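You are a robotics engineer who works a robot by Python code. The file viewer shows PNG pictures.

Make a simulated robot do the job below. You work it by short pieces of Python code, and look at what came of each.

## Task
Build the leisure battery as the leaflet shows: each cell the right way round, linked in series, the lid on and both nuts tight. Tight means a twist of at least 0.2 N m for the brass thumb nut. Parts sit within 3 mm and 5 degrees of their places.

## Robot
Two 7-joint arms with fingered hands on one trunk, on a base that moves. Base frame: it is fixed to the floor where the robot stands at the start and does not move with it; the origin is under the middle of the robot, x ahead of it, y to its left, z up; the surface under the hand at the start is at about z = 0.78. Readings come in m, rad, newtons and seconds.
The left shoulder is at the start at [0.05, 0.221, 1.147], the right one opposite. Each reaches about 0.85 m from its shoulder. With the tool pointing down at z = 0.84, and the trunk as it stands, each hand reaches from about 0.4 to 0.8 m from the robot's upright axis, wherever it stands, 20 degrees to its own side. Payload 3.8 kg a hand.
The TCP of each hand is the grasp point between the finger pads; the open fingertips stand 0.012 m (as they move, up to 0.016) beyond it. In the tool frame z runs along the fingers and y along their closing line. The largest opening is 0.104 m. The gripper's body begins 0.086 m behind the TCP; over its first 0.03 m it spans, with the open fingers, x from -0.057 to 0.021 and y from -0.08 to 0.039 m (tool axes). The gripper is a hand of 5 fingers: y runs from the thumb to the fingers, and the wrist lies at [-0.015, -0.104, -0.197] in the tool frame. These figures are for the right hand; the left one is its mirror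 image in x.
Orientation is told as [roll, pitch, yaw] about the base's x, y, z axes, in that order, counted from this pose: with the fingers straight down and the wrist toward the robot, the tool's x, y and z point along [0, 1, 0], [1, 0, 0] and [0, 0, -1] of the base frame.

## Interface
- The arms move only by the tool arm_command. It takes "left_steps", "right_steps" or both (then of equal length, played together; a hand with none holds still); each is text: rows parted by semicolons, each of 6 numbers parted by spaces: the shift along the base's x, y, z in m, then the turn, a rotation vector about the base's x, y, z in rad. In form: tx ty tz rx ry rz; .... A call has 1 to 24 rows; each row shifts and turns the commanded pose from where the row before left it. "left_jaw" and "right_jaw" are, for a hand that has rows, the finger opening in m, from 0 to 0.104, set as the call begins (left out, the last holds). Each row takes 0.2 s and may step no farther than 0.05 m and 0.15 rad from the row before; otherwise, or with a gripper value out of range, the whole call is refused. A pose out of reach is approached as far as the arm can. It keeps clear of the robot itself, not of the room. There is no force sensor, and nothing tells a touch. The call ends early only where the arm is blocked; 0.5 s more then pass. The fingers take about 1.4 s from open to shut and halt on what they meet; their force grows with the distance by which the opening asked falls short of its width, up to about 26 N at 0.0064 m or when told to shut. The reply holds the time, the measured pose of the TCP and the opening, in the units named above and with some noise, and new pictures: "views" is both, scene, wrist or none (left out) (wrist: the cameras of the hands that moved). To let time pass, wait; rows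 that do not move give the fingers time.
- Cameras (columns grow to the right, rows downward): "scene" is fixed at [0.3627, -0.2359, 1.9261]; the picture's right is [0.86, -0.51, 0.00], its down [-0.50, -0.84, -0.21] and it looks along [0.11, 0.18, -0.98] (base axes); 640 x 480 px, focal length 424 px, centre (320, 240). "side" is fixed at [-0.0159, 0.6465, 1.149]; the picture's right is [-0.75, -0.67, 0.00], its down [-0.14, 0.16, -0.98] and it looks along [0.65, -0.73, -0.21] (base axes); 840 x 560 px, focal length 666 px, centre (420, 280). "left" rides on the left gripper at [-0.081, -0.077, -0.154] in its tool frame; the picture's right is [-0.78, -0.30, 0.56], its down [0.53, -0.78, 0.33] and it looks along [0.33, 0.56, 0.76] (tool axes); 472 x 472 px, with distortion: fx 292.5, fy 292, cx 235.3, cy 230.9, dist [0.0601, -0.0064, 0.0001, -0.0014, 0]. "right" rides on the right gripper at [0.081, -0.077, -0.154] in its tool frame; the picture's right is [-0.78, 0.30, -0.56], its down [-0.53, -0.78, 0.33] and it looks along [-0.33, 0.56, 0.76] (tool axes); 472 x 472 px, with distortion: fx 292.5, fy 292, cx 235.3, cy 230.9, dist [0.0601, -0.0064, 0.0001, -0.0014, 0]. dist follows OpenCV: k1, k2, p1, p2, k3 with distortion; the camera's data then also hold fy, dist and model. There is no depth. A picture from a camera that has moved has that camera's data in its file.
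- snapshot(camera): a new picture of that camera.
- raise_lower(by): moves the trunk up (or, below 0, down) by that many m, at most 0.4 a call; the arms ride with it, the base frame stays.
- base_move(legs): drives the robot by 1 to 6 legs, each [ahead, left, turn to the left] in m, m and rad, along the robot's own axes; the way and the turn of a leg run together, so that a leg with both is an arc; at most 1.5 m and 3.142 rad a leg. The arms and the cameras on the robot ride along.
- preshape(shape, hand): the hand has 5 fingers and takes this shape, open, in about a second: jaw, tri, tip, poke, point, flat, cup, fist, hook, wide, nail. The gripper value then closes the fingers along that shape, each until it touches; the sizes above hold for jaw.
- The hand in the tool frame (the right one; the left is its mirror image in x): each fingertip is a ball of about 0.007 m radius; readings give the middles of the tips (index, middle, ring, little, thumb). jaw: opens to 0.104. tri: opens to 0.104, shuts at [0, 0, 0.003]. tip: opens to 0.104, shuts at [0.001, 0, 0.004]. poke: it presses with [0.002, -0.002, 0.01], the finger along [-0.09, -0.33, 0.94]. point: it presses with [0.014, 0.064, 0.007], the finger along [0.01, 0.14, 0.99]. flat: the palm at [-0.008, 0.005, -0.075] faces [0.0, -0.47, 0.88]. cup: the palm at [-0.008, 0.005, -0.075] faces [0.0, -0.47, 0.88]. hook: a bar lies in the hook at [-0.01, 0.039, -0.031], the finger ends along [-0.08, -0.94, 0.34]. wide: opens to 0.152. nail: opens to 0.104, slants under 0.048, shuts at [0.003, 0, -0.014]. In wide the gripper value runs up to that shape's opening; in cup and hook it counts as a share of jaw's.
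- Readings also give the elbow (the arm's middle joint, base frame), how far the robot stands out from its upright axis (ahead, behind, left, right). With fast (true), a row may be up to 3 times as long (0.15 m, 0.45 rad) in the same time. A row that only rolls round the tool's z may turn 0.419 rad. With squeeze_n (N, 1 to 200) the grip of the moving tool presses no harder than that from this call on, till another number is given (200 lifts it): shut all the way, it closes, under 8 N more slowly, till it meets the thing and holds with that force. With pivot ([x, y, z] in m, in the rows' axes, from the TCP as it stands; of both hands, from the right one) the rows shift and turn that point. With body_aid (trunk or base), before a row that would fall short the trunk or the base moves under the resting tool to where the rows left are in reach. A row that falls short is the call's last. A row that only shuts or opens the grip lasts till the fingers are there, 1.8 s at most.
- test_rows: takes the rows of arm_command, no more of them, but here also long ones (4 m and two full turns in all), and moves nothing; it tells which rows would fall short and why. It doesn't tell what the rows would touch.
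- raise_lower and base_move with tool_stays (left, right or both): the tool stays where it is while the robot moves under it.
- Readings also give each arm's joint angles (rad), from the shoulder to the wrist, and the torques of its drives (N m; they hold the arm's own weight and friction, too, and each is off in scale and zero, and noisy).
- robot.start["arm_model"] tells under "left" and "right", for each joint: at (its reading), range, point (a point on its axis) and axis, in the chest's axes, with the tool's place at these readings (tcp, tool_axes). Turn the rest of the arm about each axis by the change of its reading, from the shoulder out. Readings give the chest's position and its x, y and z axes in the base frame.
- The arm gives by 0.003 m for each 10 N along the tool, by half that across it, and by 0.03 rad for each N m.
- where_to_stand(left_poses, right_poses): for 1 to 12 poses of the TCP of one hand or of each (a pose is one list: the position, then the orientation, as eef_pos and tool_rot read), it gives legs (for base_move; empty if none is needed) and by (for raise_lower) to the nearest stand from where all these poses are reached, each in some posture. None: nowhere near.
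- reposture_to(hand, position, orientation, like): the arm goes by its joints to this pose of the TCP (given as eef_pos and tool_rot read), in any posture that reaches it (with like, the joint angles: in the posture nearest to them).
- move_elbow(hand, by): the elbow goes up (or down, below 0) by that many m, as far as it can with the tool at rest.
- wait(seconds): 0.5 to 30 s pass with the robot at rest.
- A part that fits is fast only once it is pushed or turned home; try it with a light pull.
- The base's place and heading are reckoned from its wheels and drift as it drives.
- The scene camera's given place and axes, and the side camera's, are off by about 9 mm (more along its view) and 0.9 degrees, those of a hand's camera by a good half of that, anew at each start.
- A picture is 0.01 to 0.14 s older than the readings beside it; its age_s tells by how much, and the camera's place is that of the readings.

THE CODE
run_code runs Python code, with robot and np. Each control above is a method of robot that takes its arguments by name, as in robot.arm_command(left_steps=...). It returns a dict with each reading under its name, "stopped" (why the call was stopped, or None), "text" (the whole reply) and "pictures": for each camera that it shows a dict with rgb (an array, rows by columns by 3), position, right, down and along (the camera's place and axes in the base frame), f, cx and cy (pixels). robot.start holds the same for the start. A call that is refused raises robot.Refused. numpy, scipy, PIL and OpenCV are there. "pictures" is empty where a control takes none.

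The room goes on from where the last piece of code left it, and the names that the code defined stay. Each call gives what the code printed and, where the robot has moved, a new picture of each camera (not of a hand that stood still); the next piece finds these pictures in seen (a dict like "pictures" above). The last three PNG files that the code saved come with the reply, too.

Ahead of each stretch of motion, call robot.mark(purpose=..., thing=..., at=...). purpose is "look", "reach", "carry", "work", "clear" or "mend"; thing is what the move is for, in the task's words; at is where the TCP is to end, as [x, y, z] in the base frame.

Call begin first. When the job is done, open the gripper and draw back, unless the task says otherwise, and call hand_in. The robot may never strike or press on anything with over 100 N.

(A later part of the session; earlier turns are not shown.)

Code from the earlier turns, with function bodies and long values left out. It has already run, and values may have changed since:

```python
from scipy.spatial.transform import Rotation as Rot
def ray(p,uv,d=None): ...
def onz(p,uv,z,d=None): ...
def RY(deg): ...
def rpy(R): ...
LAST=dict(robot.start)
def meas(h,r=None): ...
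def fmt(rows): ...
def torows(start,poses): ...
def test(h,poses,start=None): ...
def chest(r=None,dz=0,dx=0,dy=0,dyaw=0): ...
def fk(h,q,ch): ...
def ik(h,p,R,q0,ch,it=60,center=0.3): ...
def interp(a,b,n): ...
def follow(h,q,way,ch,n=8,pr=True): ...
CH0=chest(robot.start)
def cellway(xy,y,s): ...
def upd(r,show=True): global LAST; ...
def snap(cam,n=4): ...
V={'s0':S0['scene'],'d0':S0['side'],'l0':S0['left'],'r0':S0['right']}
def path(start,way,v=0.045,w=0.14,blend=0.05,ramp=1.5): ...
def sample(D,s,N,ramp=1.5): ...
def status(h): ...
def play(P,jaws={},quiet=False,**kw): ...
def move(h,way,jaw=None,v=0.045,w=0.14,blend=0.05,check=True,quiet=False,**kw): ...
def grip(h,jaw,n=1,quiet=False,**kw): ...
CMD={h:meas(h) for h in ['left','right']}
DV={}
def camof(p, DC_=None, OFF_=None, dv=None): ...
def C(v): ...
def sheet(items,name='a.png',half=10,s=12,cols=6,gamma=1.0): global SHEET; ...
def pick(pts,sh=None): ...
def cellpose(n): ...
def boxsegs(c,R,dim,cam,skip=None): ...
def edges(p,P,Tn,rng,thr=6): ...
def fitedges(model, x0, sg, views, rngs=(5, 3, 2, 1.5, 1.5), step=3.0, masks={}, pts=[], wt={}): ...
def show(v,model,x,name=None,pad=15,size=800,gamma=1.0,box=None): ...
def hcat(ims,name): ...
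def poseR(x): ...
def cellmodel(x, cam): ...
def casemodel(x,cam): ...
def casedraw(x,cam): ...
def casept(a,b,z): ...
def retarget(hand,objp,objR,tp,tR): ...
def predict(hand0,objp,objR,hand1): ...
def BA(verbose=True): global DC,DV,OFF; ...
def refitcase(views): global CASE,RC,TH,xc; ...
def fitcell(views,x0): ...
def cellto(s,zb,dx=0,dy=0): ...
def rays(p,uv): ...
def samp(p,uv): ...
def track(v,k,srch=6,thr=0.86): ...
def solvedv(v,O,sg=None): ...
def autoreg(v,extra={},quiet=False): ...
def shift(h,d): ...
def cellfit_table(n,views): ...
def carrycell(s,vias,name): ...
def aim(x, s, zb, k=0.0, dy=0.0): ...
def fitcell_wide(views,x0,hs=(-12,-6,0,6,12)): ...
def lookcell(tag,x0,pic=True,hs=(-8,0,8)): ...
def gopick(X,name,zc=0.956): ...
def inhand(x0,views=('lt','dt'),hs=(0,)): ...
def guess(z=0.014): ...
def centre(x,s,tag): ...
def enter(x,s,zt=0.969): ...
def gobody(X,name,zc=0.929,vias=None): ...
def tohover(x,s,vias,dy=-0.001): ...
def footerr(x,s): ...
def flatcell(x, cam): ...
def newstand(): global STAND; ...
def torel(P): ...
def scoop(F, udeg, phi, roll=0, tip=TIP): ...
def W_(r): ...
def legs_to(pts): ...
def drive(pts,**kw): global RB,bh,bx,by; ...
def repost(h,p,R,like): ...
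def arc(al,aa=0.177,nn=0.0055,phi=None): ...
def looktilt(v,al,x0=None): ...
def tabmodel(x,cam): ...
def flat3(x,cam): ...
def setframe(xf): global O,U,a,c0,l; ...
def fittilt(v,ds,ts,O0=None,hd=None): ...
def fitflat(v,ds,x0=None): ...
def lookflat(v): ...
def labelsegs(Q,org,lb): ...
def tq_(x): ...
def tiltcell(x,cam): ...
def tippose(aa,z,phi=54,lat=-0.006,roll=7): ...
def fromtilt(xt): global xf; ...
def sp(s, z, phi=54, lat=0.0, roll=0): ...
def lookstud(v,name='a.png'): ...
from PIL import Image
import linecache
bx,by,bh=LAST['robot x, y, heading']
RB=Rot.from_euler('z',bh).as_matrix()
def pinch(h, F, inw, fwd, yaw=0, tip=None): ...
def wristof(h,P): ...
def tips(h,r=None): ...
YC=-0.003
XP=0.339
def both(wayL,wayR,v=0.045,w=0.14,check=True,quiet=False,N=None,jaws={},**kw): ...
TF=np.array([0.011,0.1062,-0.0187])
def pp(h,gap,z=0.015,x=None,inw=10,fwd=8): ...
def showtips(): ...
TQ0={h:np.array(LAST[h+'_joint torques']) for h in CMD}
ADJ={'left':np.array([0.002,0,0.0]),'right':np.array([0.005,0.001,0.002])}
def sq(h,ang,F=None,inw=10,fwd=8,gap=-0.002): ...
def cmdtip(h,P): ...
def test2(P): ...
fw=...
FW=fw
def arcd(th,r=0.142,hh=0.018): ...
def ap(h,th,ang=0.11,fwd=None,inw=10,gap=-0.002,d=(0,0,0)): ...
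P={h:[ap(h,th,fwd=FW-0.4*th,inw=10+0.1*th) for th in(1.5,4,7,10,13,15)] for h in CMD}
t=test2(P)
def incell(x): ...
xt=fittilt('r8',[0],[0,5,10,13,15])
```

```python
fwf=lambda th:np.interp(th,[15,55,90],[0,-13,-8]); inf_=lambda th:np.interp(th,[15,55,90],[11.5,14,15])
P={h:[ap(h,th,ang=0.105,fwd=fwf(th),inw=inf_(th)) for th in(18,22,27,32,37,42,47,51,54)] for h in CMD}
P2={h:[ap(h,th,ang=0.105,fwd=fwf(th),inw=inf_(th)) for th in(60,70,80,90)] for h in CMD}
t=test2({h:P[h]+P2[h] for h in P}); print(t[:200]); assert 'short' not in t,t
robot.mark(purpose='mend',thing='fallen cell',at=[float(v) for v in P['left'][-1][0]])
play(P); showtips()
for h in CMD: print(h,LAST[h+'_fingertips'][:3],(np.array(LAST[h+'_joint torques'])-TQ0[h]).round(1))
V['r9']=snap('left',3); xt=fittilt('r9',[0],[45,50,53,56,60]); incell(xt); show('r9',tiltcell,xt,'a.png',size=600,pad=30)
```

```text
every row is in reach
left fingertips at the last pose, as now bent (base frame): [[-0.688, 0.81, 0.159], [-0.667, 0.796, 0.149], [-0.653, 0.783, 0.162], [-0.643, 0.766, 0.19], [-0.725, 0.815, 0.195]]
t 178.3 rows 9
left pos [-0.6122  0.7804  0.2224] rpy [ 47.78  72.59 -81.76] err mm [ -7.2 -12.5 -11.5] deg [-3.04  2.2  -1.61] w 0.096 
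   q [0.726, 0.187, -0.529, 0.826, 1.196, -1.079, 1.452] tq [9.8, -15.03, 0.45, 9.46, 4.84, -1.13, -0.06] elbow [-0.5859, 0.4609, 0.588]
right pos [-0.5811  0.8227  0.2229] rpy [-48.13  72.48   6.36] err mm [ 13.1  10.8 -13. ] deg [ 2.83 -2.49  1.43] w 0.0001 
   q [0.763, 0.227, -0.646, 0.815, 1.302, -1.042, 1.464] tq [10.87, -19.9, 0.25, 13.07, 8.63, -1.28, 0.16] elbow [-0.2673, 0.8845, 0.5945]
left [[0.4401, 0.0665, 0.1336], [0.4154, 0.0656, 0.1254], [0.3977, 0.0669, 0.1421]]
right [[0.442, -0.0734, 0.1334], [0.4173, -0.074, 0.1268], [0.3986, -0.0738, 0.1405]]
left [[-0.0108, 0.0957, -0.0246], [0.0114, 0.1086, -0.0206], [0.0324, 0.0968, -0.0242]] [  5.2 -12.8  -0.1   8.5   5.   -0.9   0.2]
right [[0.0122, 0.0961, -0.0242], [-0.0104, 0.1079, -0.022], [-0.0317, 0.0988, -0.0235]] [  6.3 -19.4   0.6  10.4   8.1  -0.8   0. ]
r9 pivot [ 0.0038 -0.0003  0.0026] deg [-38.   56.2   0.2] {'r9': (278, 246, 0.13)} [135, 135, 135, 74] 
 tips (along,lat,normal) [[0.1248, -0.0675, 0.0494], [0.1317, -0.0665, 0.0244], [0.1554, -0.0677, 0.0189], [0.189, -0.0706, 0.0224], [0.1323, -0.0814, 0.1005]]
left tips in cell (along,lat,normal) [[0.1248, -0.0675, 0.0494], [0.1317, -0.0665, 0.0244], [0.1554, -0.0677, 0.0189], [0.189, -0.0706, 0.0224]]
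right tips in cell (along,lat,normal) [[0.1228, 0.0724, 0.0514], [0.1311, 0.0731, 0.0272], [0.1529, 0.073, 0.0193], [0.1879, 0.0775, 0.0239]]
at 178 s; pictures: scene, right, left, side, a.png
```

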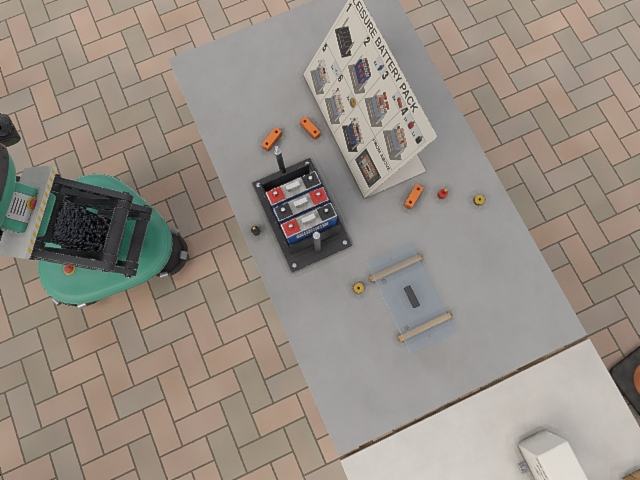

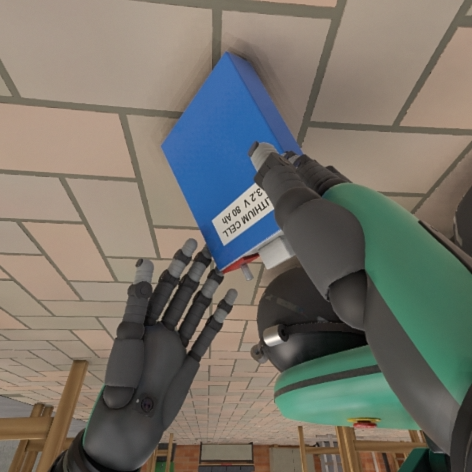

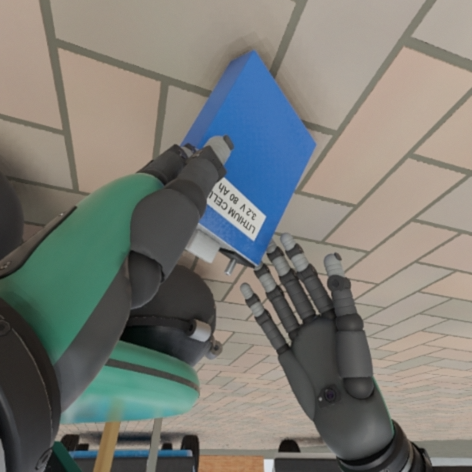

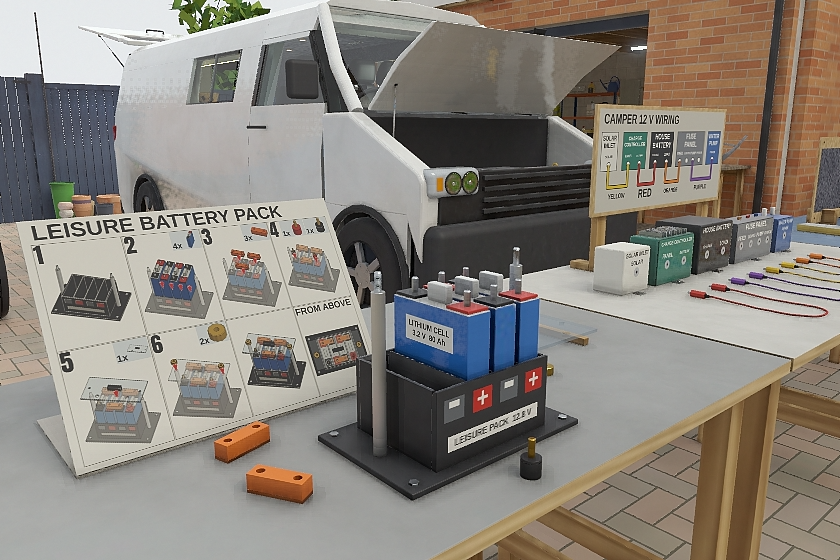

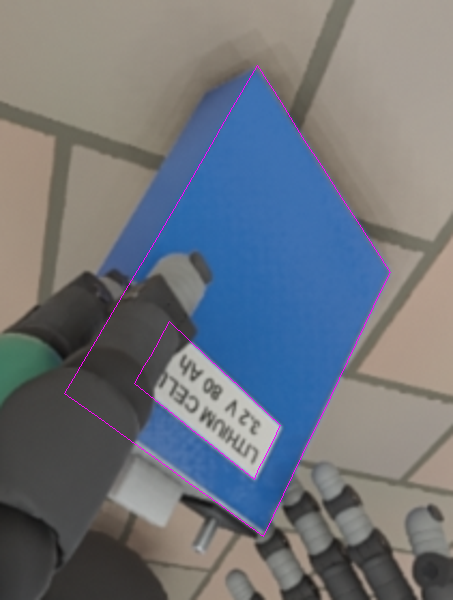

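```python
TR=np.array([0.032,0.0975,-0.024])
def ringoff(h,inw,fwd):
    s=1 if h=='left' else -1; P=pinch(h,(0,0,0),inw,fwd); return torel(P[0]+P[1]@(TR*[s,1,1]))
def ap2(h,th,ang,fwd,inw,gap=-0.002,dz=0):
    d=arcd(th,0.154,0.019)-arcd(56.2,0.154,0.019)+(ringoff(h,inf_(54),fwf(54))-ringoff(h,inw,fwd))*[1,0,1]+[0,0,dz]
    return sq(h,ang,np.array([XP,YC,0.015])+arcd(54)+d,inw=inw,fwd=fwd,gap=gap)
S=[(59,.105),(63,.105),(68,.10),(73,.095),(78,.09),(82,.08),(85,.07),(88,.06),(90,.055)]
P={h:[ap2(h,th,an,np.interp(th,[56,70,90],[fwf(54),-12,-7]),14,dz=-0.002*(th-56)/34) for th,an in S] for h in CMD}
t=test2(P); assert 'short' not in t,t
robot.mark(purpose='mend',thing='fallen cell',at=[float(v) for v in P['left'][-1][0]])
play(P); showtips()
V['r10']=snap('left',3); xt=fittilt('r10',[0,-0.003],[84,87,90,93]); incell(xt); show('r10',tiltcell,xt,'a.png',size=600,pad=30)
```

```text
t 180.7 rows 9
left pos [-0.675   0.8257  0.2332] rpy [ 29.45  74.54 -98.89] err mm [ -4.   -9.1 -10.3] deg [-2.44  1.2  -0.34] w 0.096 
   q [0.97, 0.086, -0.501, 0.501, 1.197, -1.037, 1.316] tq [13.47, -11.67, 2.56, 7.32, 3.2, -0.6, -0.39] elbow [-0.6185, 0.5267, 0.6121]
right pos [-0.6428  0.8717  0.2323] rpy [-28.65  74.31  24.87] err mm [  9.    7.  -13.2] deg [ 2.09 -2.16  0.43] w 0.0001 
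   q [0.997, 0.106, -0.613, 0.487, 1.302, -1.011, 1.319] tq [13.53, -16.43, 1.76, 9.4, 5.85, -1.46, 0.11] elbow [-0.3373, 0.8984, 0.6146]
left [[0.5253, 0.0712, 0.1453], [0.5031, 0.0656, 0.1382], [0.4817, 0.0673, 0.151]]
right [[0.5292, -0.0777, 0.1439], [0.506, -0.0716, 0.1383], [0.484, -0.0735, 0.151]]
r10 pivot [ 0.0054  0.0044 -0.0064] deg [-36.7  90.6   0.2] {'r10': (219, 188, 0.21)} [97, 95, 71, 69] 
 tips (along,lat,normal) [[0.1523, -0.0763, 0.0583], [0.145, -0.0711, 0.0361], [0.1575, -0.0731, 0.0147], [0.1853, -0.0792, -0.0031], [0.1911, -0.0887, 0.093]]
left tips in cell (along,lat,normal) [[0.1523, -0.0763, 0.0583], [0.145, -0.0711, 0.0361], [0.1575, -0.0731, 0.0147], [0.1853, -0.0792, -0.0031]]
right tips in cell (along,lat,normal) [[0.151, 0.0727, 0.0599], [0.1451, 0.0661, 0.0368], [0.1575, 0.0677, 0.0147], [0.1834, 0.0749, -0.0031]]
at 181 s; pictures: scene, right, left, side, a.png
```

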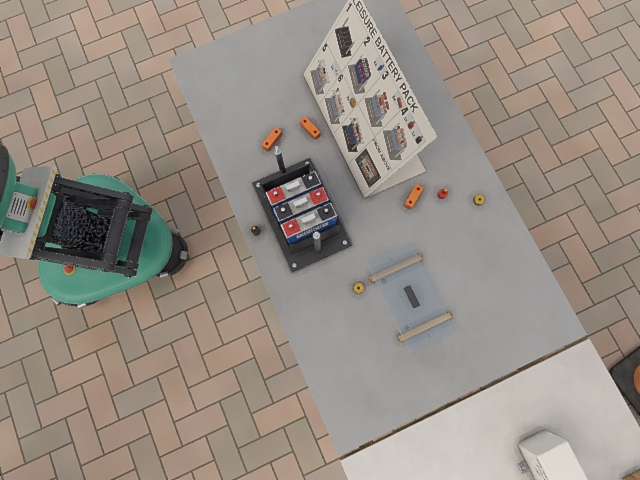

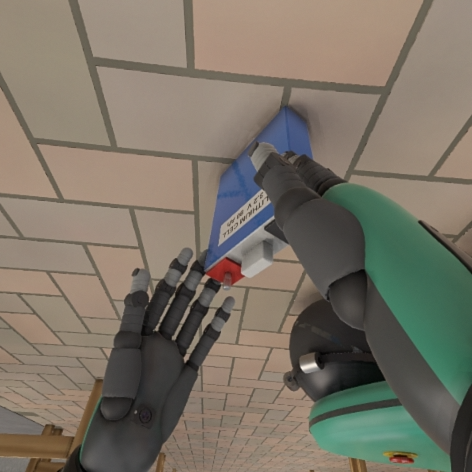

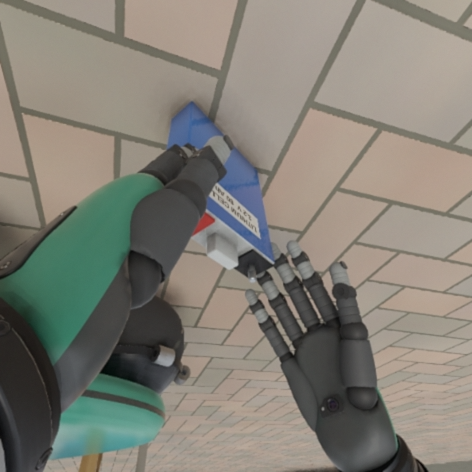

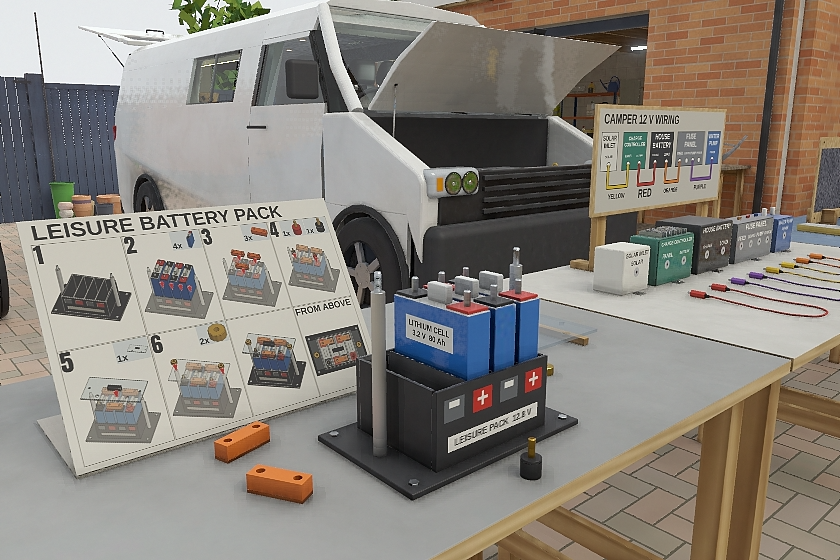

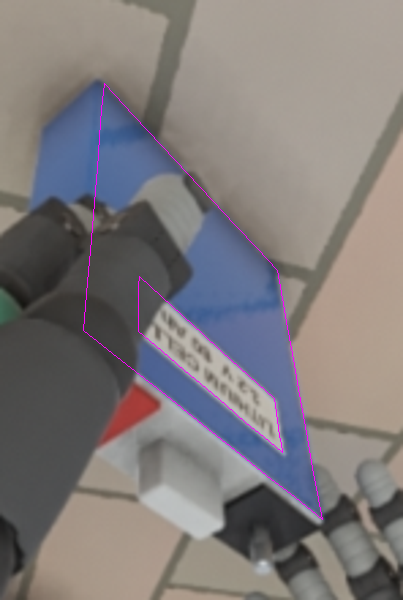

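```python
def relR(y): return RB@RY(y)
rel=lambda h,g,an,dz=-0.002:ap2(h,90,an,-7,14,gap=g,dz=dz)
P={h:[rel(h,-0.002,0.035),rel(h,0.0,0.015),rel(h,0.006,0.0),rel(h,0.018,0.0),rel(h,0.036,0.0,0.004)] for h in CMD}
A=path(P['left'][-1],[(P['left'][-1][0]+RB@[-0.02,0.025,0.085],P['left'][-1][1]),(W_((0.475,0.005,0.275)),relR(0))],0.045,0.14,0.04)
B=path(P['right'][-1],[(P['right'][-1][0]+RB@[-0.02,-0.12,0.06],P['right'][-1][1]),(W_((0.45,-0.33,0.40)),relR(0))],0.045,0.14,0.04)
N=max(A[2],B[2]); print(A[2],B[2]); P['left']+=sample(A[0],A[1],N); P['right']+=sample(B[0],B[1],N)
for Pp in P['left']: print(torel(Pp[0]+Pp[1]@TF).round(3),end=' ')
t=test2({h:P[h][-24:] for h in P}); print(t[:300]); assert 'short' not in t
robot.mark(purpose='mend',thing='fallen cell',at=[float(v) for v in P['left'][-1][0]])
play(P)
r=upd(robot.preshape(shape='tri',hand='left')); print(r['left_fingertips'])
V['r11']=snap('left',3)
x,inf=fitedges(cellmodel,[*W_((0.486,-0.003,0.165)),0,0,bh+np.pi/2],[.01,.01,.001,.005,.005,.08],['r11'],rngs=(10,6,4,2,1.5),step=2); print(x,inf['n'],torel(x[:3]),np.degrees(x[5]-bh))
show('r11',cellmodel,x,'a.png',size=600,pad=30)
```

```text
18 19
[0.505 0.058 0.142] [0.505 0.065 0.14 ] [0.504 0.075 0.138] [0.504 0.087 0.138] [0.504 0.105 0.144] [0.501 0.109 0.156] [0.493 0.119 0.191] [0.495 0.128 0.212] [0.503 0.131 0.219] [0.511 0.132 0.223] [0.52  0.132 0.227] [0.529 0.129 0.231] [0.538 0.126 0.235] [0.547 0.121 0.24 ] [0.555 0.114 0.245] [0.562 0.106 0.25 ] [0.569 0.097 0.256] [0.574 0.087 0.263] [0.578 0.075 0.269] [0.581 0.063 0.275] [0.583 0.049 0.281] [0.583 0.035 0.287] [0.582 0.021 0.292] [0.581 0.016 0.294] every row is in reach
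left fingertips at the last pose, as now bent (base frame): [[-0.691, 0.877, 0.297], [-0.71, 0.866, 0.289], [-0.717, 0.842, 0.293], [-0.711, 0.811, 0.304], [-0.642, 0.877, 0.319]]
right fingertips at the last pose, as now bent (base frame): [[-0.481, 1.11, 0.422], [-0.473, 1.13
t 186.7 rows 24
left pos [-0.6215  0.81    0.2707] rpy [  0.     0.23 142.67] err mm [ 0.9 -0.5 -4.3] deg [-0.14 -0.18  0.11] w 0.096 
   q [0.822, 0.354, -1.292, 1.489, -0.288, -1.07, 1.443] tq [7.94, -2.06, 4.19, 4.07, -0.92, 0.18, -0.19] elbow [-0.6111, 0.4391, 0.5982]
right pos [-0.398   1.0609  0.3973] rpy [  0.23   0.11 142.38] err mm [ 0.9 -0.3 -2.7] deg [-0.25  0.05 -0.17] w 0.0001 
   q [0.213, 1.45, -0.592, 2.124, 0.009, -0.62, 1.466] tq [5.79, 12.59, 5.9, 3.45, -0.52, -0.01, 0.13] elbow [-0.0606, 1.026, 0.8113]
t 187.6 stopped: None
[[-0.0093, 0.0588, 0.0035], [0.009, 0.0625, 0.0041], [0.025, -0.0062, -0.0522], [0.0377, -0.0095, -0.0547], [-0.0102, -0.053, 0.0041]]
[-0.6302  0.8228  0.1622 -0.0001  0.0125  4.0664] {'r11': (280, 240, 0.16)} [ 0.4887 -0.0001  0.1622] 90.43506777069538
at 188 s; pictures: scene, right, left, side, a.png
```

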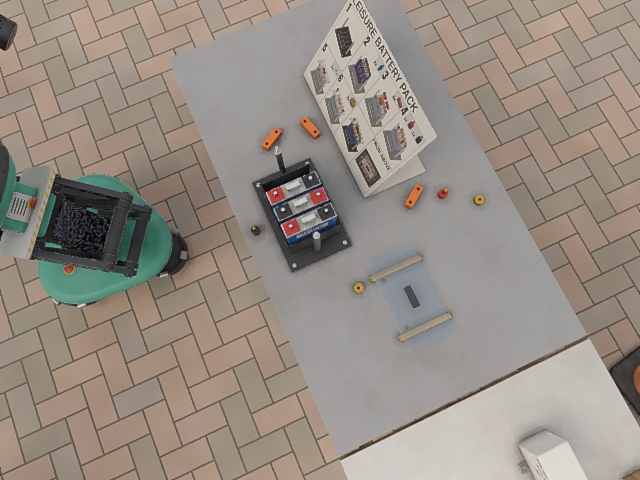

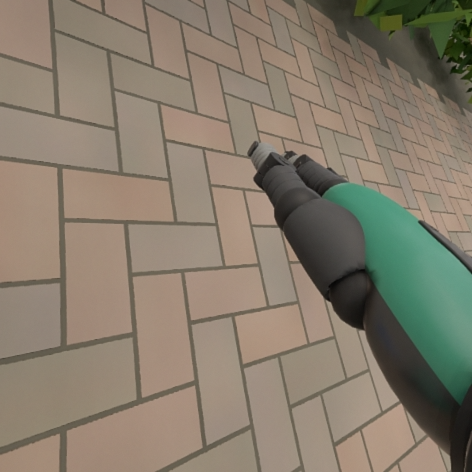

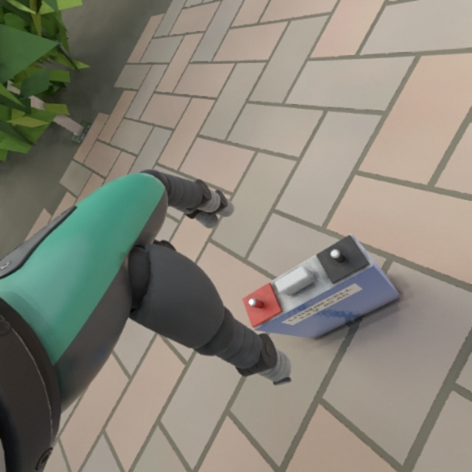

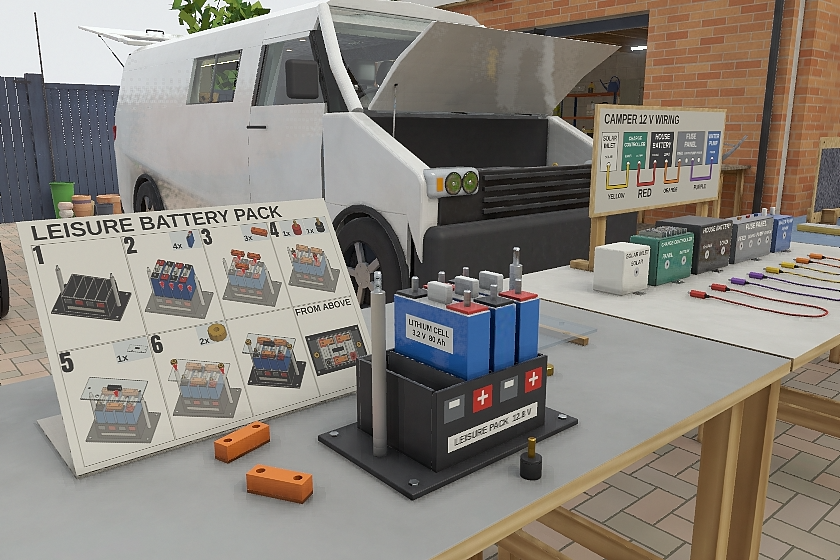

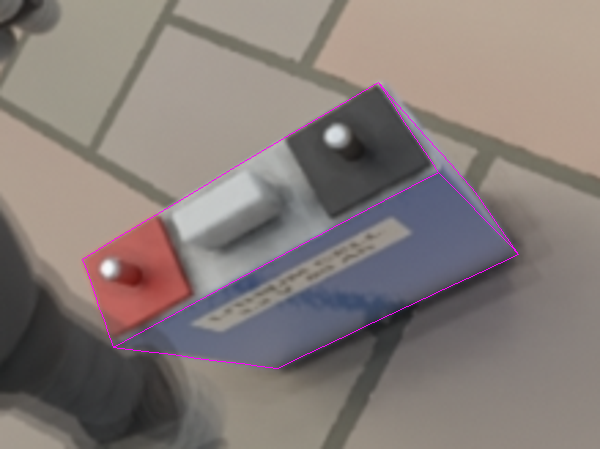

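```python
for h in CMD: CMD[h]=(CMD[h][0]+[0.0005,-0.0003,-0.003],CMD[h][1])
g=np.r_[x[:2],0.147]+RB@[-0.001,-0.0005,0]; Rg=RY(np.degrees(x[5])-90)
robot.mark(purpose='mend',thing='fallen cell',at=g.tolist())
move('left',[((g[0],g[1],0.215),Rg),(g,Rg)],jaw=0.066,v=0.025,blend=0.02)
def inhandL(x0):
    V['lt']=snap('left',3); DV.pop('lt',None)
    x,inf=fitedges(cellmodel,x0,[.004,.004,.002,.02,.02,.05],['lt'],rngs=(8,5,3,2,1.5),step=2); tp,tR=meas('left')
    print('t',LAST['time'],'in hand',tR.T@(x[:3]-tp),'tilt',np.degrees(x[3:5]).round(1),'twist %.1f'%((np.degrees(x[5]-rpy(tR)[2]-np.pi/2)+180)%360-180),'w',LAST['left_width'],inf['n'],[LAST['left_fingertips'][i] for i in(0,1,4)])
    return x
x=inhandL(x); show('lt',cellmodel,x,'a.png',size=600,pad=30)
```

```text
t 189.6 rows 7
left pos [-0.6281  0.822   0.1464] rpy [ -0.06   0.34 142.9 ] err mm [ 1.  -0.6 -0.6] deg [-0.16 -0.31 -0.09] w 0.0668 
   q [0.866, -0.016, -1.312, 0.642, -0.527, -0.649, 1.742] tq [6.98, -4.37, 2.19, 1.82, -0.42, 0.23, -0.11] elbow [-0.5571, 0.5336, 0.5929]
t 189.6 in hand [ 0.0008 -0.0004 -0.0207] tilt [-0.2  0.6] twist 0.3 w 0.0668 {'lt': (227, 178, 0.15)} [[-0.0082, 0.0399, 0.004], [0.0092, 0.04, 0.0047], [-0.0004, -0.0417, 0.0021]]
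at 190 s; pictures: scene, left, side, a.png
```

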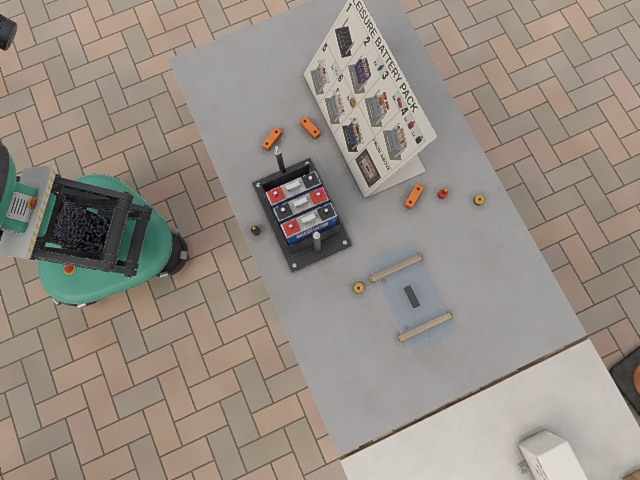

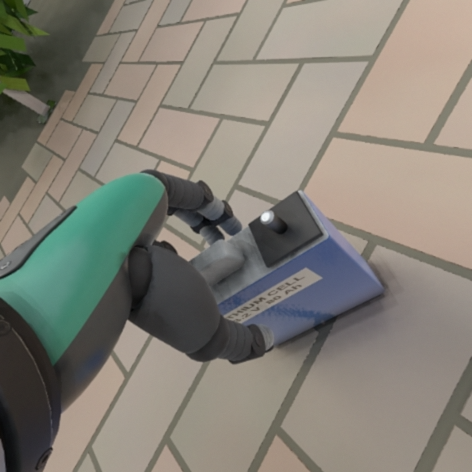

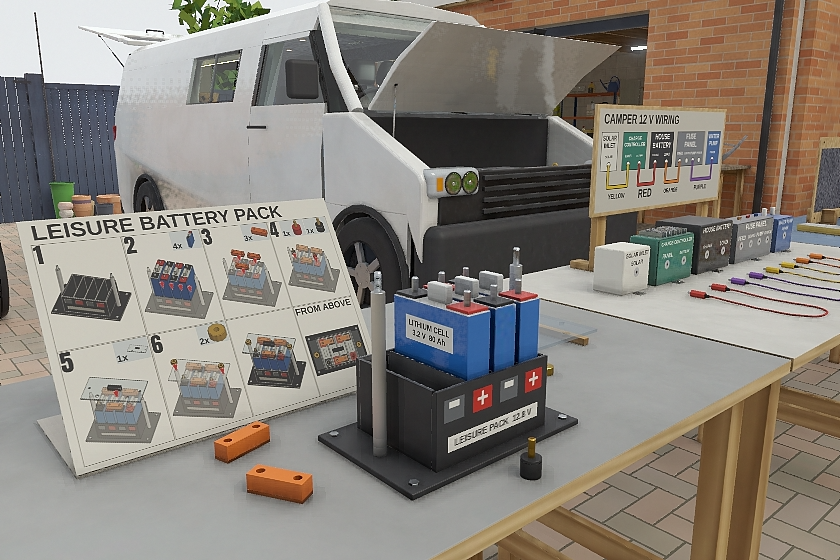

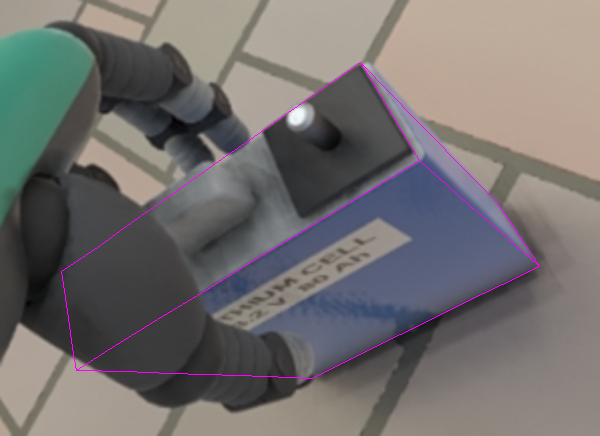

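```python
grip('left',0.0,quiet=True); x=inhandL(x)
h0=CMD['left']; robot.mark(purpose='mend',thing='fallen cell',at=(h0[0]+[0,0,0.025]).tolist())
move('left',[shift('left',[0,0,0.028])],v=0.012,quiet=True)
x=inhandL(predict(h0,x[:3],poseR(x),CMD['left'])-np.array([0,0,0.004,0,0,0])); status('left'); show('lt',cellmodel,x,'a.png',size=600,pad=30)
```

```text
t 191.9 in hand [ 0.0015  0.0022 -0.0176] tilt [0.4 0.8] twist 0.7 w 0.027 {'lt': (274, 207, 0.22)} [[-0.0081, 0.0227, 0.0039], [0.0092, 0.0227, 0.0041], [-0.0002, -0.0219, 0.0029]]
t 193.2 in hand [-0.0004  0.001  -0.0195] tilt [ 1.1 -2.2] twist 0.7 w 0.0241 {'lt': (282, 214, 0.27)} [[-0.0081, 0.0227, 0.0039], [0.0088, 0.0226, 0.0048], [-0.0002, -0.0219, 0.0029]]
left pos [-0.6288  0.8207  0.1722] rpy [  0.06   0.57 142.95] err mm [ 0.3 -1.9 -2.8] deg [-0.39 -0.42 -0.03] w 0.0241 
   q [0.848, 0.105, -1.314, 0.899, -0.428, -0.768, 1.63] tq [13.64, -7.1, 4.9, 7.09, -1.68, 0.21, -0.05] elbow [-0.5756, 0.5005, 0.5943]
at 193 s; pictures: scene, left, side, a.png
```

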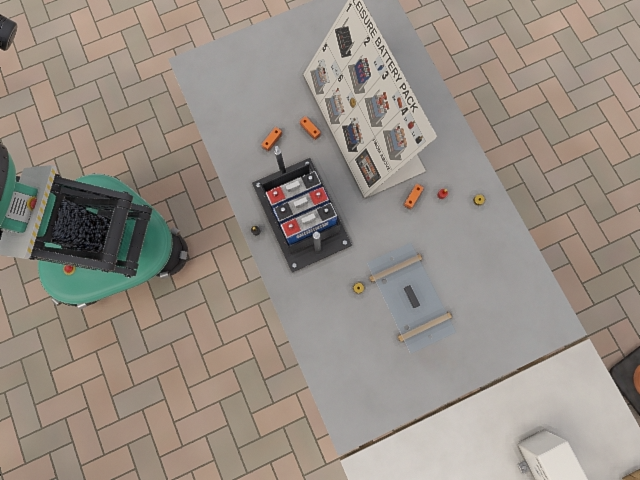

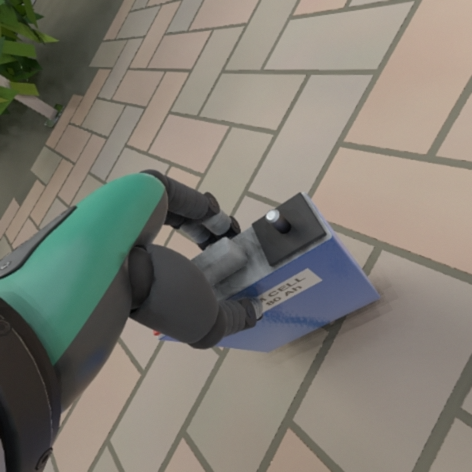

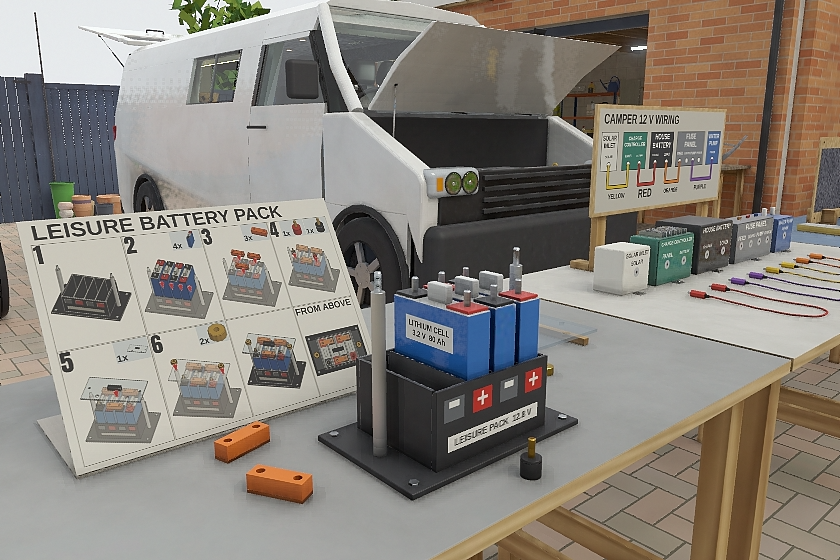

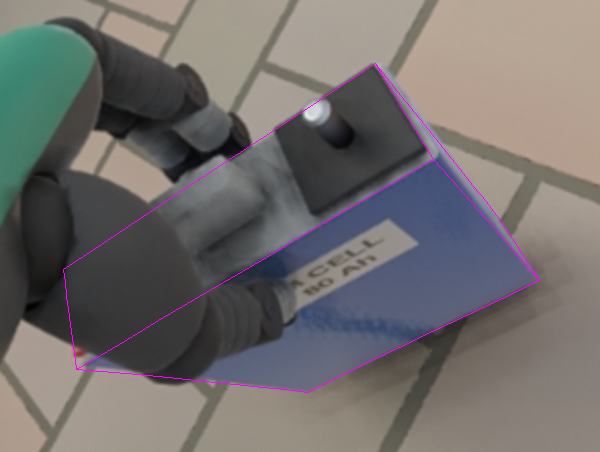

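```python
INH=(x.copy(),meas('left'))
ch=chest(); print(CH0)
wayL=[(W_((0.47,0.08,0.40)),relR(-10)),(W_((0.42,0.33,0.66)),relR(-45)),(W_((0.30,0.50,0.85)),relR(-66))]
q,w=follow('left',LAST['left_joint angles'],wayL,ch); print(test('left',wayL).split('\n')[0])
wayR=[(W_((0.50,-0.35,0.60)),relR(0)),(W_((0.52,-0.35,0.78)),relR(10))]
q2,w=follow('right',LAST['right_joint angles'],wayR,ch); print(test('right',wayR).split('\n')[0])
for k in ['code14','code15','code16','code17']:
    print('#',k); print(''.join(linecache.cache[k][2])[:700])
```

```text
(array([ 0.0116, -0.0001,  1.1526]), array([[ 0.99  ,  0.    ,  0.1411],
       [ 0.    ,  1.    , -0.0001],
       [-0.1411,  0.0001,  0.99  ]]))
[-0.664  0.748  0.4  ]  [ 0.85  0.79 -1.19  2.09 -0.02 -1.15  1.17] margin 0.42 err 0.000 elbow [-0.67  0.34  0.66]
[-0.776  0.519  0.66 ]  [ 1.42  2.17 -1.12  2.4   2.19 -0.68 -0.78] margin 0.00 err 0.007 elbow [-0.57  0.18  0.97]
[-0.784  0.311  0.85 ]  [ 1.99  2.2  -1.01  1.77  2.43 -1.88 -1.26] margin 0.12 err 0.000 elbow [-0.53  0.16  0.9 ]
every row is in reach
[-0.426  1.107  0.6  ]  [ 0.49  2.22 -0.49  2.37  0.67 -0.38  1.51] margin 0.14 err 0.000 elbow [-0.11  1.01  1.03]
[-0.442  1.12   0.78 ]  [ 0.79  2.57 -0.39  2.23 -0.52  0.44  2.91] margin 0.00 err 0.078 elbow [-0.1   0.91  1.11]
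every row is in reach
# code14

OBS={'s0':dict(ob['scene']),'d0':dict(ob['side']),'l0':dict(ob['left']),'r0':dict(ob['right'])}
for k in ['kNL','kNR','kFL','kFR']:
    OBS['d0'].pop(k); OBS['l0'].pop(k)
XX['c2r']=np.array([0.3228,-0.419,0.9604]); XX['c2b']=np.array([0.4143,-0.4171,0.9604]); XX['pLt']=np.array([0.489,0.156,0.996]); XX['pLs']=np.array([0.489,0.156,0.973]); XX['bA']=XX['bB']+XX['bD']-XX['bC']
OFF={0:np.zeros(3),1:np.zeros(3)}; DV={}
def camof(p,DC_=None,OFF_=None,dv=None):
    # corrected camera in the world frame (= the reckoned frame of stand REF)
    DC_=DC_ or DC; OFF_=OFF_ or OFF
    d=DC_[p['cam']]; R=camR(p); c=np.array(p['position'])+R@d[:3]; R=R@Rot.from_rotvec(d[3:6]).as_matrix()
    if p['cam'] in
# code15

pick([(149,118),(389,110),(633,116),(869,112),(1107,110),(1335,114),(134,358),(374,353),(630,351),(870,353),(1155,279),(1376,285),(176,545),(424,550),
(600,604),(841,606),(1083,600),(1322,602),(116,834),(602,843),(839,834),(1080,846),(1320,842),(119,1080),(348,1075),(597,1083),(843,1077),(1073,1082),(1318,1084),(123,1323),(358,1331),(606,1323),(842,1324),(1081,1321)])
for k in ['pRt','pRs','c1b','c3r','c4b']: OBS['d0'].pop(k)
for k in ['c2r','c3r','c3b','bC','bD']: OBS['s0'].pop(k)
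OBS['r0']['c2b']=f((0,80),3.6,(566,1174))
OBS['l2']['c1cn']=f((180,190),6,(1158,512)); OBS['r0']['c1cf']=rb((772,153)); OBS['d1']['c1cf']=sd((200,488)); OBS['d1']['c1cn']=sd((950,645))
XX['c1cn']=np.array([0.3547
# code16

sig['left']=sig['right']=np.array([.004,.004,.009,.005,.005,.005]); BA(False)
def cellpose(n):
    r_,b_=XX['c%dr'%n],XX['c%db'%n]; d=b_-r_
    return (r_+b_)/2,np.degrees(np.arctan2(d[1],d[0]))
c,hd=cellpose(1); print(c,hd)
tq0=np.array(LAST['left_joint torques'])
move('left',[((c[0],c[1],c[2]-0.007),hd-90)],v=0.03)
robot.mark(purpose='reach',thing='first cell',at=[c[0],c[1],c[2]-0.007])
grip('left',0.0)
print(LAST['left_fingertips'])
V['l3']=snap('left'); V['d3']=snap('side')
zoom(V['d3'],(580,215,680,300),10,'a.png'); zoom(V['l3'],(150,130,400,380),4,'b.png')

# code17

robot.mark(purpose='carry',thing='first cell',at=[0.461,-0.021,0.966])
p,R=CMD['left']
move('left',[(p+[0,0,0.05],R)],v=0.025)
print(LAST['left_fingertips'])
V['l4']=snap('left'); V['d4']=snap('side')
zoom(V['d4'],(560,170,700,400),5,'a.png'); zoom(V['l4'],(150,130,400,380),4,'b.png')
at 193 s; pictures: scene, side
```

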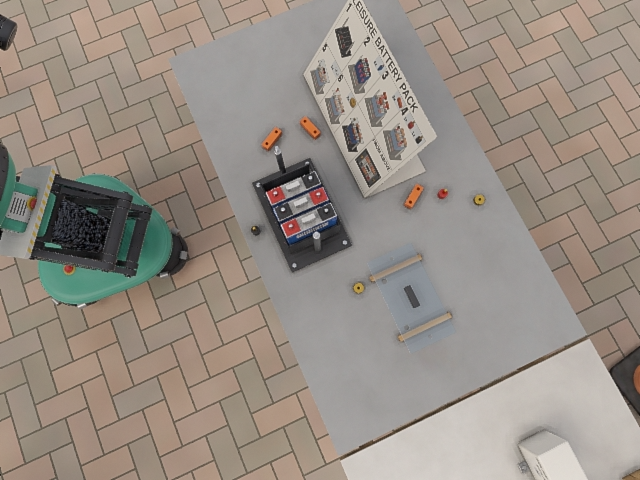

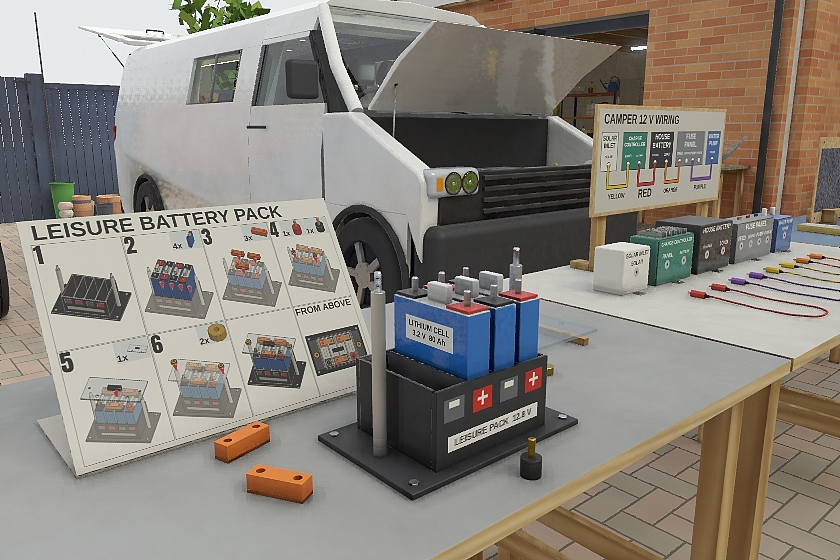

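```python
def follow2(h,q,way,ch,n=10,center=0.05):
    q=np.array(q,float); x_,Q,_,_=fk(h,q,ch); cur=(x_,Q); L=[]
    for w in way:
        W=(np.array(w[0],float),RY(w[1]) if np.isscalar(w[1]) else w[1])
        for p,R in interp(cur,W,n):
            q,e,m,pts=ik(h,p,R,q,ch,14,center=center); L.append(np.r_[q,e,m])
        cur=W; print('  ',q.round(2),'elbow',torel(pts[3]).round(2))
    L=np.array(L); print('  q6 range',L[:,5].min().round(2),L[:,5].max().round(2),'err',L[:,7].max().round(3),'margin',L[:,8].min().round(2)); return q
for wl in [[((0.58,0.10,0.36),-5),((0.62,0.30,0.60),-20),((0.48,0.50,0.80),-45),((0.30,0.52,0.85),-66)],
           [((0.58,0.10,0.36),0),((0.66,0.25,0.60),-10),((0.58,0.40,0.80),-30)],
           [((0.56,0.15,0.36),-15),((0.58,0.35,0.60),-35),((0.50,0.42,0.80),-55)]]:
    print(wl); W=[(W_(p),relR(y)) for p,y in wl]; follow2('left',LAST['left_joint angles'],W,ch); print(test('left',W).split('\n')[0])
for wl in [[((0.62,-0.33,0.45),0),((0.66,-0.3,0.62),0),((0.60,-0.3,0.76),0)],[((0.62,-0.25,0.45),10),((0.64,-0.2,0.62),20),((0.58,-0.2,0.76),20)]]:
    print(wl); W=[(W_(p),relR(y)) for p,y in wl]; follow2('right',LAST['right_joint angles'],W,ch); print(test('right',W).split('\n')[0])
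```

```text
[((0.58, 0.1, 0.36), -5), ((0.62, 0.3, 0.6), -20), ((0.48, 0.5, 0.8), -45), ((0.3, 0.52, 0.85), -66)]
   [ 1.04  0.64 -1.19  1.68  0.13 -0.98  1.13] elbow [0.28 0.37 0.66]
   [ 1.38  1.34 -0.97  1.93  1.23 -0.89  0.26] elbow [0.23 0.5  0.82]
   [ 1.6   1.87 -0.84  1.63  2.25 -1.41 -0.93] elbow [0.11 0.5  0.92]
   [ 1.86  2.22 -0.97  1.69  2.46 -1.87 -1.36] elbow [0.01 0.47 0.92]
  q6 range -1.87 -0.81 err 0.0 margin 0.14
every row is in reach
[((0.58, 0.1, 0.36), 0), ((0.66, 0.25, 0.6), -10), ((0.58, 0.4, 0.8), -30)]
   [ 1.01  0.61 -1.15  1.67  0.08 -1.05  1.19] elbow [0.28 0.36 0.65]
   [ 1.37  1.07 -0.9   1.87  0.93 -1.1   0.56] elbow [0.29 0.46 0.78]
   [ 1.54  1.51 -0.61  1.76  1.79 -1.34 -0.27] elbow [0.2  0.51 0.87]
  q6 range -1.34 -0.81 err 0.0 margin 0.58
every row is in reach
[((0.56, 0.15, 0.36), -15), ((0.58, 0.35, 0.6), -35), ((0.5, 0.42, 0.8), -55)]
   [ 1.08  0.86 -1.27  1.77  0.24 -0.77  1.02] elbow [0.27 0.42 0.69]
   [ 1.52  1.54 -1.17  1.9   1.7  -0.77 -0.35] elbow [0.19 0.51 0.86]
   [ 1.77  1.73 -0.9   1.77  2.18 -1.45 -0.83] elbow [0.14 0.51 0.89]
  q6 range -1.45 -0.61 err 0.0 margin 0.52
every row is in reach
[((0.62, -0.33, 0.45), 0), ((0.66, -0.3, 0.62), 0), ((0.6, -0.3, 0.76), 0)]
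   [ 0.84  1.07 -0.67  1.76  0.64 -0.83  0.67] elbow [ 0.22 -0.47  0.73]
   [ 1.19  1.04 -0.6   1.87  0.85 -1.25  0.59] elbow [ 0.27 -0.47  0.75]
   [ 1.38  1.19 -0.47  2.08  1.12 -1.54  0.64] elbow [ 0.26 -0.49  0.81]
  q6 range -1.54 -0.62 err 0.0 margin 0.41
every row is in reach
[((0.62, -0.25, 0.45), 10), ((0.64, -0.2, 0.62), 20), ((0.58, -0.2, 0.76), 20)]
   [ 0.91  0.95 -0.74  1.8   0.6  -0.88  0.57] elbow [ 0.24 -0.45  0.7 ]
   [ 1.24  0.92 -0.69  1.95  0.91 -1.25  0.4 ] elbow [ 0.29 -0.45  0.74]
   [ 1.48  1.02 -0.57  2.16  1.18 -1.55  0.52] elbow [ 0.3  -0.47  0.79]
  q6 range -1.55 -0.63 err 0.0 margin 0.35
every row is in reach
at 193 s; pictures: scene, side
```

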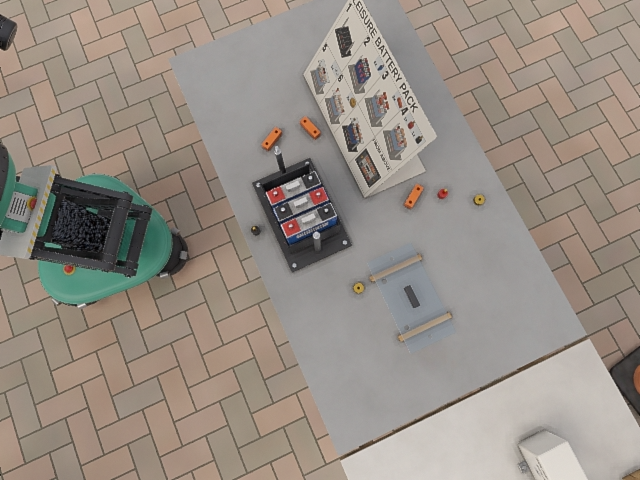

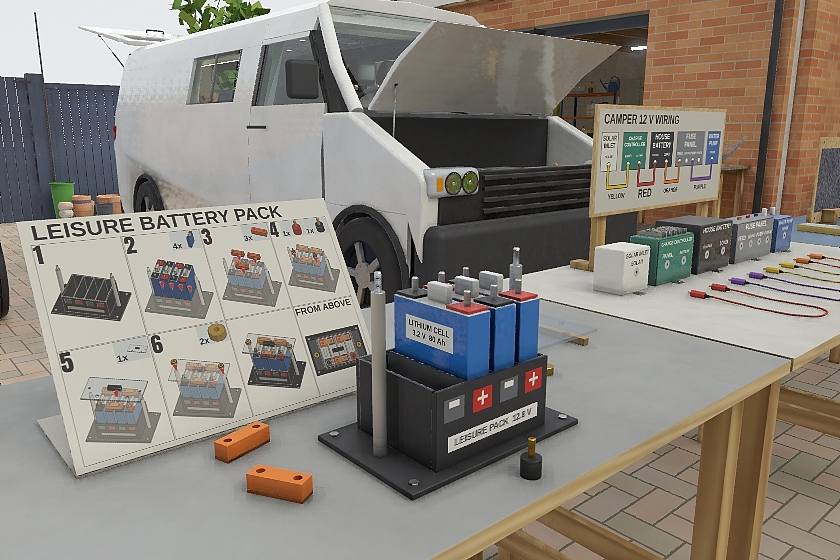

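```python
for uv in [(160,15),(110,115),(30,190),(75,130),(40,100),(0,150)]: print('L',uv,torel(onz(C('r11'),uv,0)).round(2),'ray',(RB.T@ray(C('r11'),uv)).round(2))
V['r12']=snap('right',2)
for uv in [(330,5),(400,50),(470,100),(440,50),(360,15)]: print('R',uv,torel(onz(C('r12'),uv,0)).round(2),'ray',(RB.T@ray(C('r12'),uv)).round(2))
Image.fromarray(V['r12']['rgb']).save('a.png')
```

```text
Traceback (most recent call last):
  File "code103", line 1, in <module>
    for uv in [(160,15),(110,115),(30,190),(75,130),(40,100),(0,150)]: print('L',uv,torel(onz(C('r11'),uv,0)).round(2),'ray',(RB.T@ray(C('r11'),uv)).round(2))
                                                                                                                              ~~~~^~~~~~~~~~~~~~~~~
ValueError: matmul: Input operand 1 has a mismatch in its core dimension 0, with gufunc signature (n?,k),(k,m?)->(n?,m?) (size 2 is different from 3)
at 193 s; pictures: none, as the robot has not moved
```

```python
for uv in [(160,15),(110,115),(30,190),(75,130),(40,100),(0,150)]: print('L',uv,torel(onz(C('r11'),uv,0)).round(2),'ray',(RB.T@ray(C('r11'),uv)[1]).round(2))
V['r12']=snap('right',2)
for uv in [(330,5),(400,50),(470,100),(440,50),(360,15)]: print('R',uv,torel(onz(C('r12'),uv,0)).round(2),'ray',(RB.T@ray(C('r12'),uv)[1]).round(2))
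for uv in [(40,100),(85,20),(0,150),(60,60)]: print('Lt',uv,torel(onz(C('lt'),uv,0)).round(2),'ray',(RB.T@ray(C('lt'),uv)[1]).round(2))
for uv in [(260,0),(250,70),(330,120),(420,160),(470,170)]: print('R0',uv)
Image.fromarray(V['r12']['rgb']).save('a.png')
```

```text
L (160, 15) [1.71 0.09 0.  ] ray [ 0.94  0.12 -0.31]
L (110, 115) [1.45 0.42 0.  ] ray [ 0.85  0.39 -0.35]
L (30, 190) [1.5  0.95 0.  ] ray [ 0.71  0.65 -0.28]
L (75, 130) [1.59 0.63 0.  ] ray [ 0.82  0.48 -0.3 ]
L (40, 100) [2.2  0.93 0.  ] ray [ 0.85  0.48 -0.2 ]
L (0, 150) [2.16 1.35 0.  ] ray [ 0.77  0.61 -0.19]
R (330, 5) [ 2.36 -0.53  0.  ] ray [ 0.95 -0.14 -0.27]
R (400, 50) [ 2.87 -1.17  0.  ] ray [ 0.92 -0.34 -0.2 ]
R (470, 100) [ 3.62 -2.29  0.  ] ray [ 0.84 -0.53 -0.14]
R (440, 50) [ 3.88 -1.8   0.  ] ray [ 0.9  -0.4  -0.14]
R (360, 15) [ 2.66 -0.75  0.  ] ray [ 0.95 -0.21 -0.23]
Lt (40, 100) [1.8  0.72 0.  ] ray [ 0.85  0.49 -0.2 ]
Lt (85, 20) [2.01 0.39 0.  ] ray [ 0.94  0.28 -0.2 ]
Lt (0, 150) [ 1.78  1.05 -0.  ] ray [ 0.76  0.62 -0.19]
Lt (60, 60) [1.94 0.58 0.  ] ray [ 0.9   0.39 -0.2 ]
R0 (260, 0)
R0 (250, 70)
R0 (330, 120)
R0 (420, 160)
R0 (470, 170)
at 193 s; pictures: a.png
```

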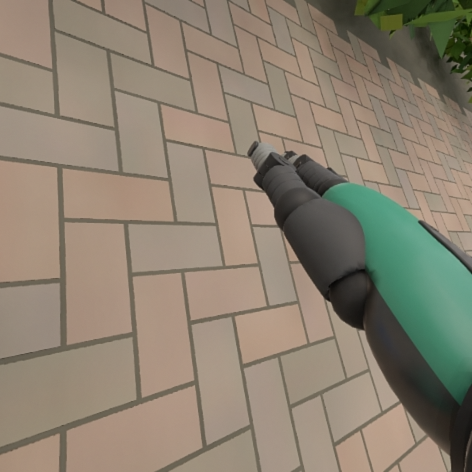

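```python
WL=[(W_(p),relR(y)) for p,y in [((0.50,0.02,0.25),-3),((0.56,0.15,0.38),-15),((0.58,0.35,0.60),-35),((0.48,0.43,0.81),-57)]]
WR=[(W_(p),relR(y)) for p,y in [((0.60,-0.30,0.47),5),((0.62,-0.27,0.62),12),((0.57,-0.25,0.76),15)]]
robot.mark(purpose='carry',thing='fourth cell',at=[0.477,0.112,1.175])
both(WL,WR,v=0.038)
def inhand_now():
    x0=predict(INH[1],INH[0][:3],poseR(INH[0]),meas('left')); return inhandL(x0)
x=inhand_now()
r=upd(robot.raise_lower(by=0.325)); print(r['stopped'],r['chest position'],r['trunk travel left (down, up)'])
for h in CMD: CMD[h]=meas(h); status(h); print(torel(CMD[h][0]))
x=inhand_now(); show('lt',cellmodel,x,'a.png',size=600,pad=30)
```

```text
t 199.0 rows 23
left pos [-0.8857  0.4776  0.8092] rpy [-0.46  0.4  85.66] err mm [-0.9  1.5 -0.8] deg [-0.44 -0.43  0.11] w 0.024 
   q [1.688, 1.778, -0.812, 1.761, 2.238, -1.496, -0.887] tq [11.12, 5.88, 15.02, -2.96, 1.72, 1.5, -0.03] elbow [-0.6542, 0.1977, 0.9012]
right pos [-0.5416  1.0706  0.761 ] rpy [ -0.06   0.17 157.39] err mm [ 1.2 -0.1  1. ] deg [-0.01 -0.18 -0.16] w 0.0001 
   q [1.347, 1.185, -0.419, 2.19, 1.248, -1.513, 0.515] tq [11.37, 7.23, 8.05, 0.81, -0.34, 0.58, 0.13] elbow [-0.1524, 1.0726, 0.8011]
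t 199.0 in hand [ 0.0016 -0.0006 -0.0166] tilt [ 1.2 -1.7] twist 0.3 w 0.024 {'lt': (271, 197, 0.22)} [[-0.0081, 0.0227, 0.0039], [0.0106, 0.022, 0.0044], [-0.0002, -0.0219, 0.0029]]
t 203.5 stopped: None
None [-0.2307, 0.5173, 1.2508] [-0.324, 0.133]
left pos [-0.8892  0.4764  1.1343] rpy [-0.11  0.29 85.37] err mm [0. 0. 0.] deg [0. 0. 0.] w 0.0243 
   q [1.049, 1.22, -0.55, 1.349, 1.798, -1.609, -0.904] tq [19.02, 8.17, 14.83, 2.23, 1.72, 1.36, -0.01] elbow [-0.648, 0.2192, 1.2123]
[0.4837 0.4324 1.1343]
right pos [-0.5421  1.0707  1.0879] rpy [ -0.23   0.06 157.16] err mm [0. 0. 0.] deg [0. 0. 0.] w 0.0001 
   q [0.962, 0.815, -0.576, 1.707, 0.969, -1.442, 0.265] tq [16.73, 5.67, 8.56, 3.8, 0.03, 0.6, 0.16] elbow [-0.1458, 0.9881, 1.1403]
[ 0.5695 -0.2505  1.0879]
t 203.5 in hand [-0.0005  0.0018 -0.016 ] tilt [ 1.1 -1.8] twist 0.7 w 0.0243 {'lt': (273, 198, 0.22)} [[-0.0081, 0.0227, 0.0039], [0.0104, 0.0232, 0.0046], [-0.0002, -0.0219, 0.0029]]
at 204 s; pictures: scene, right, left, side, a.png
```

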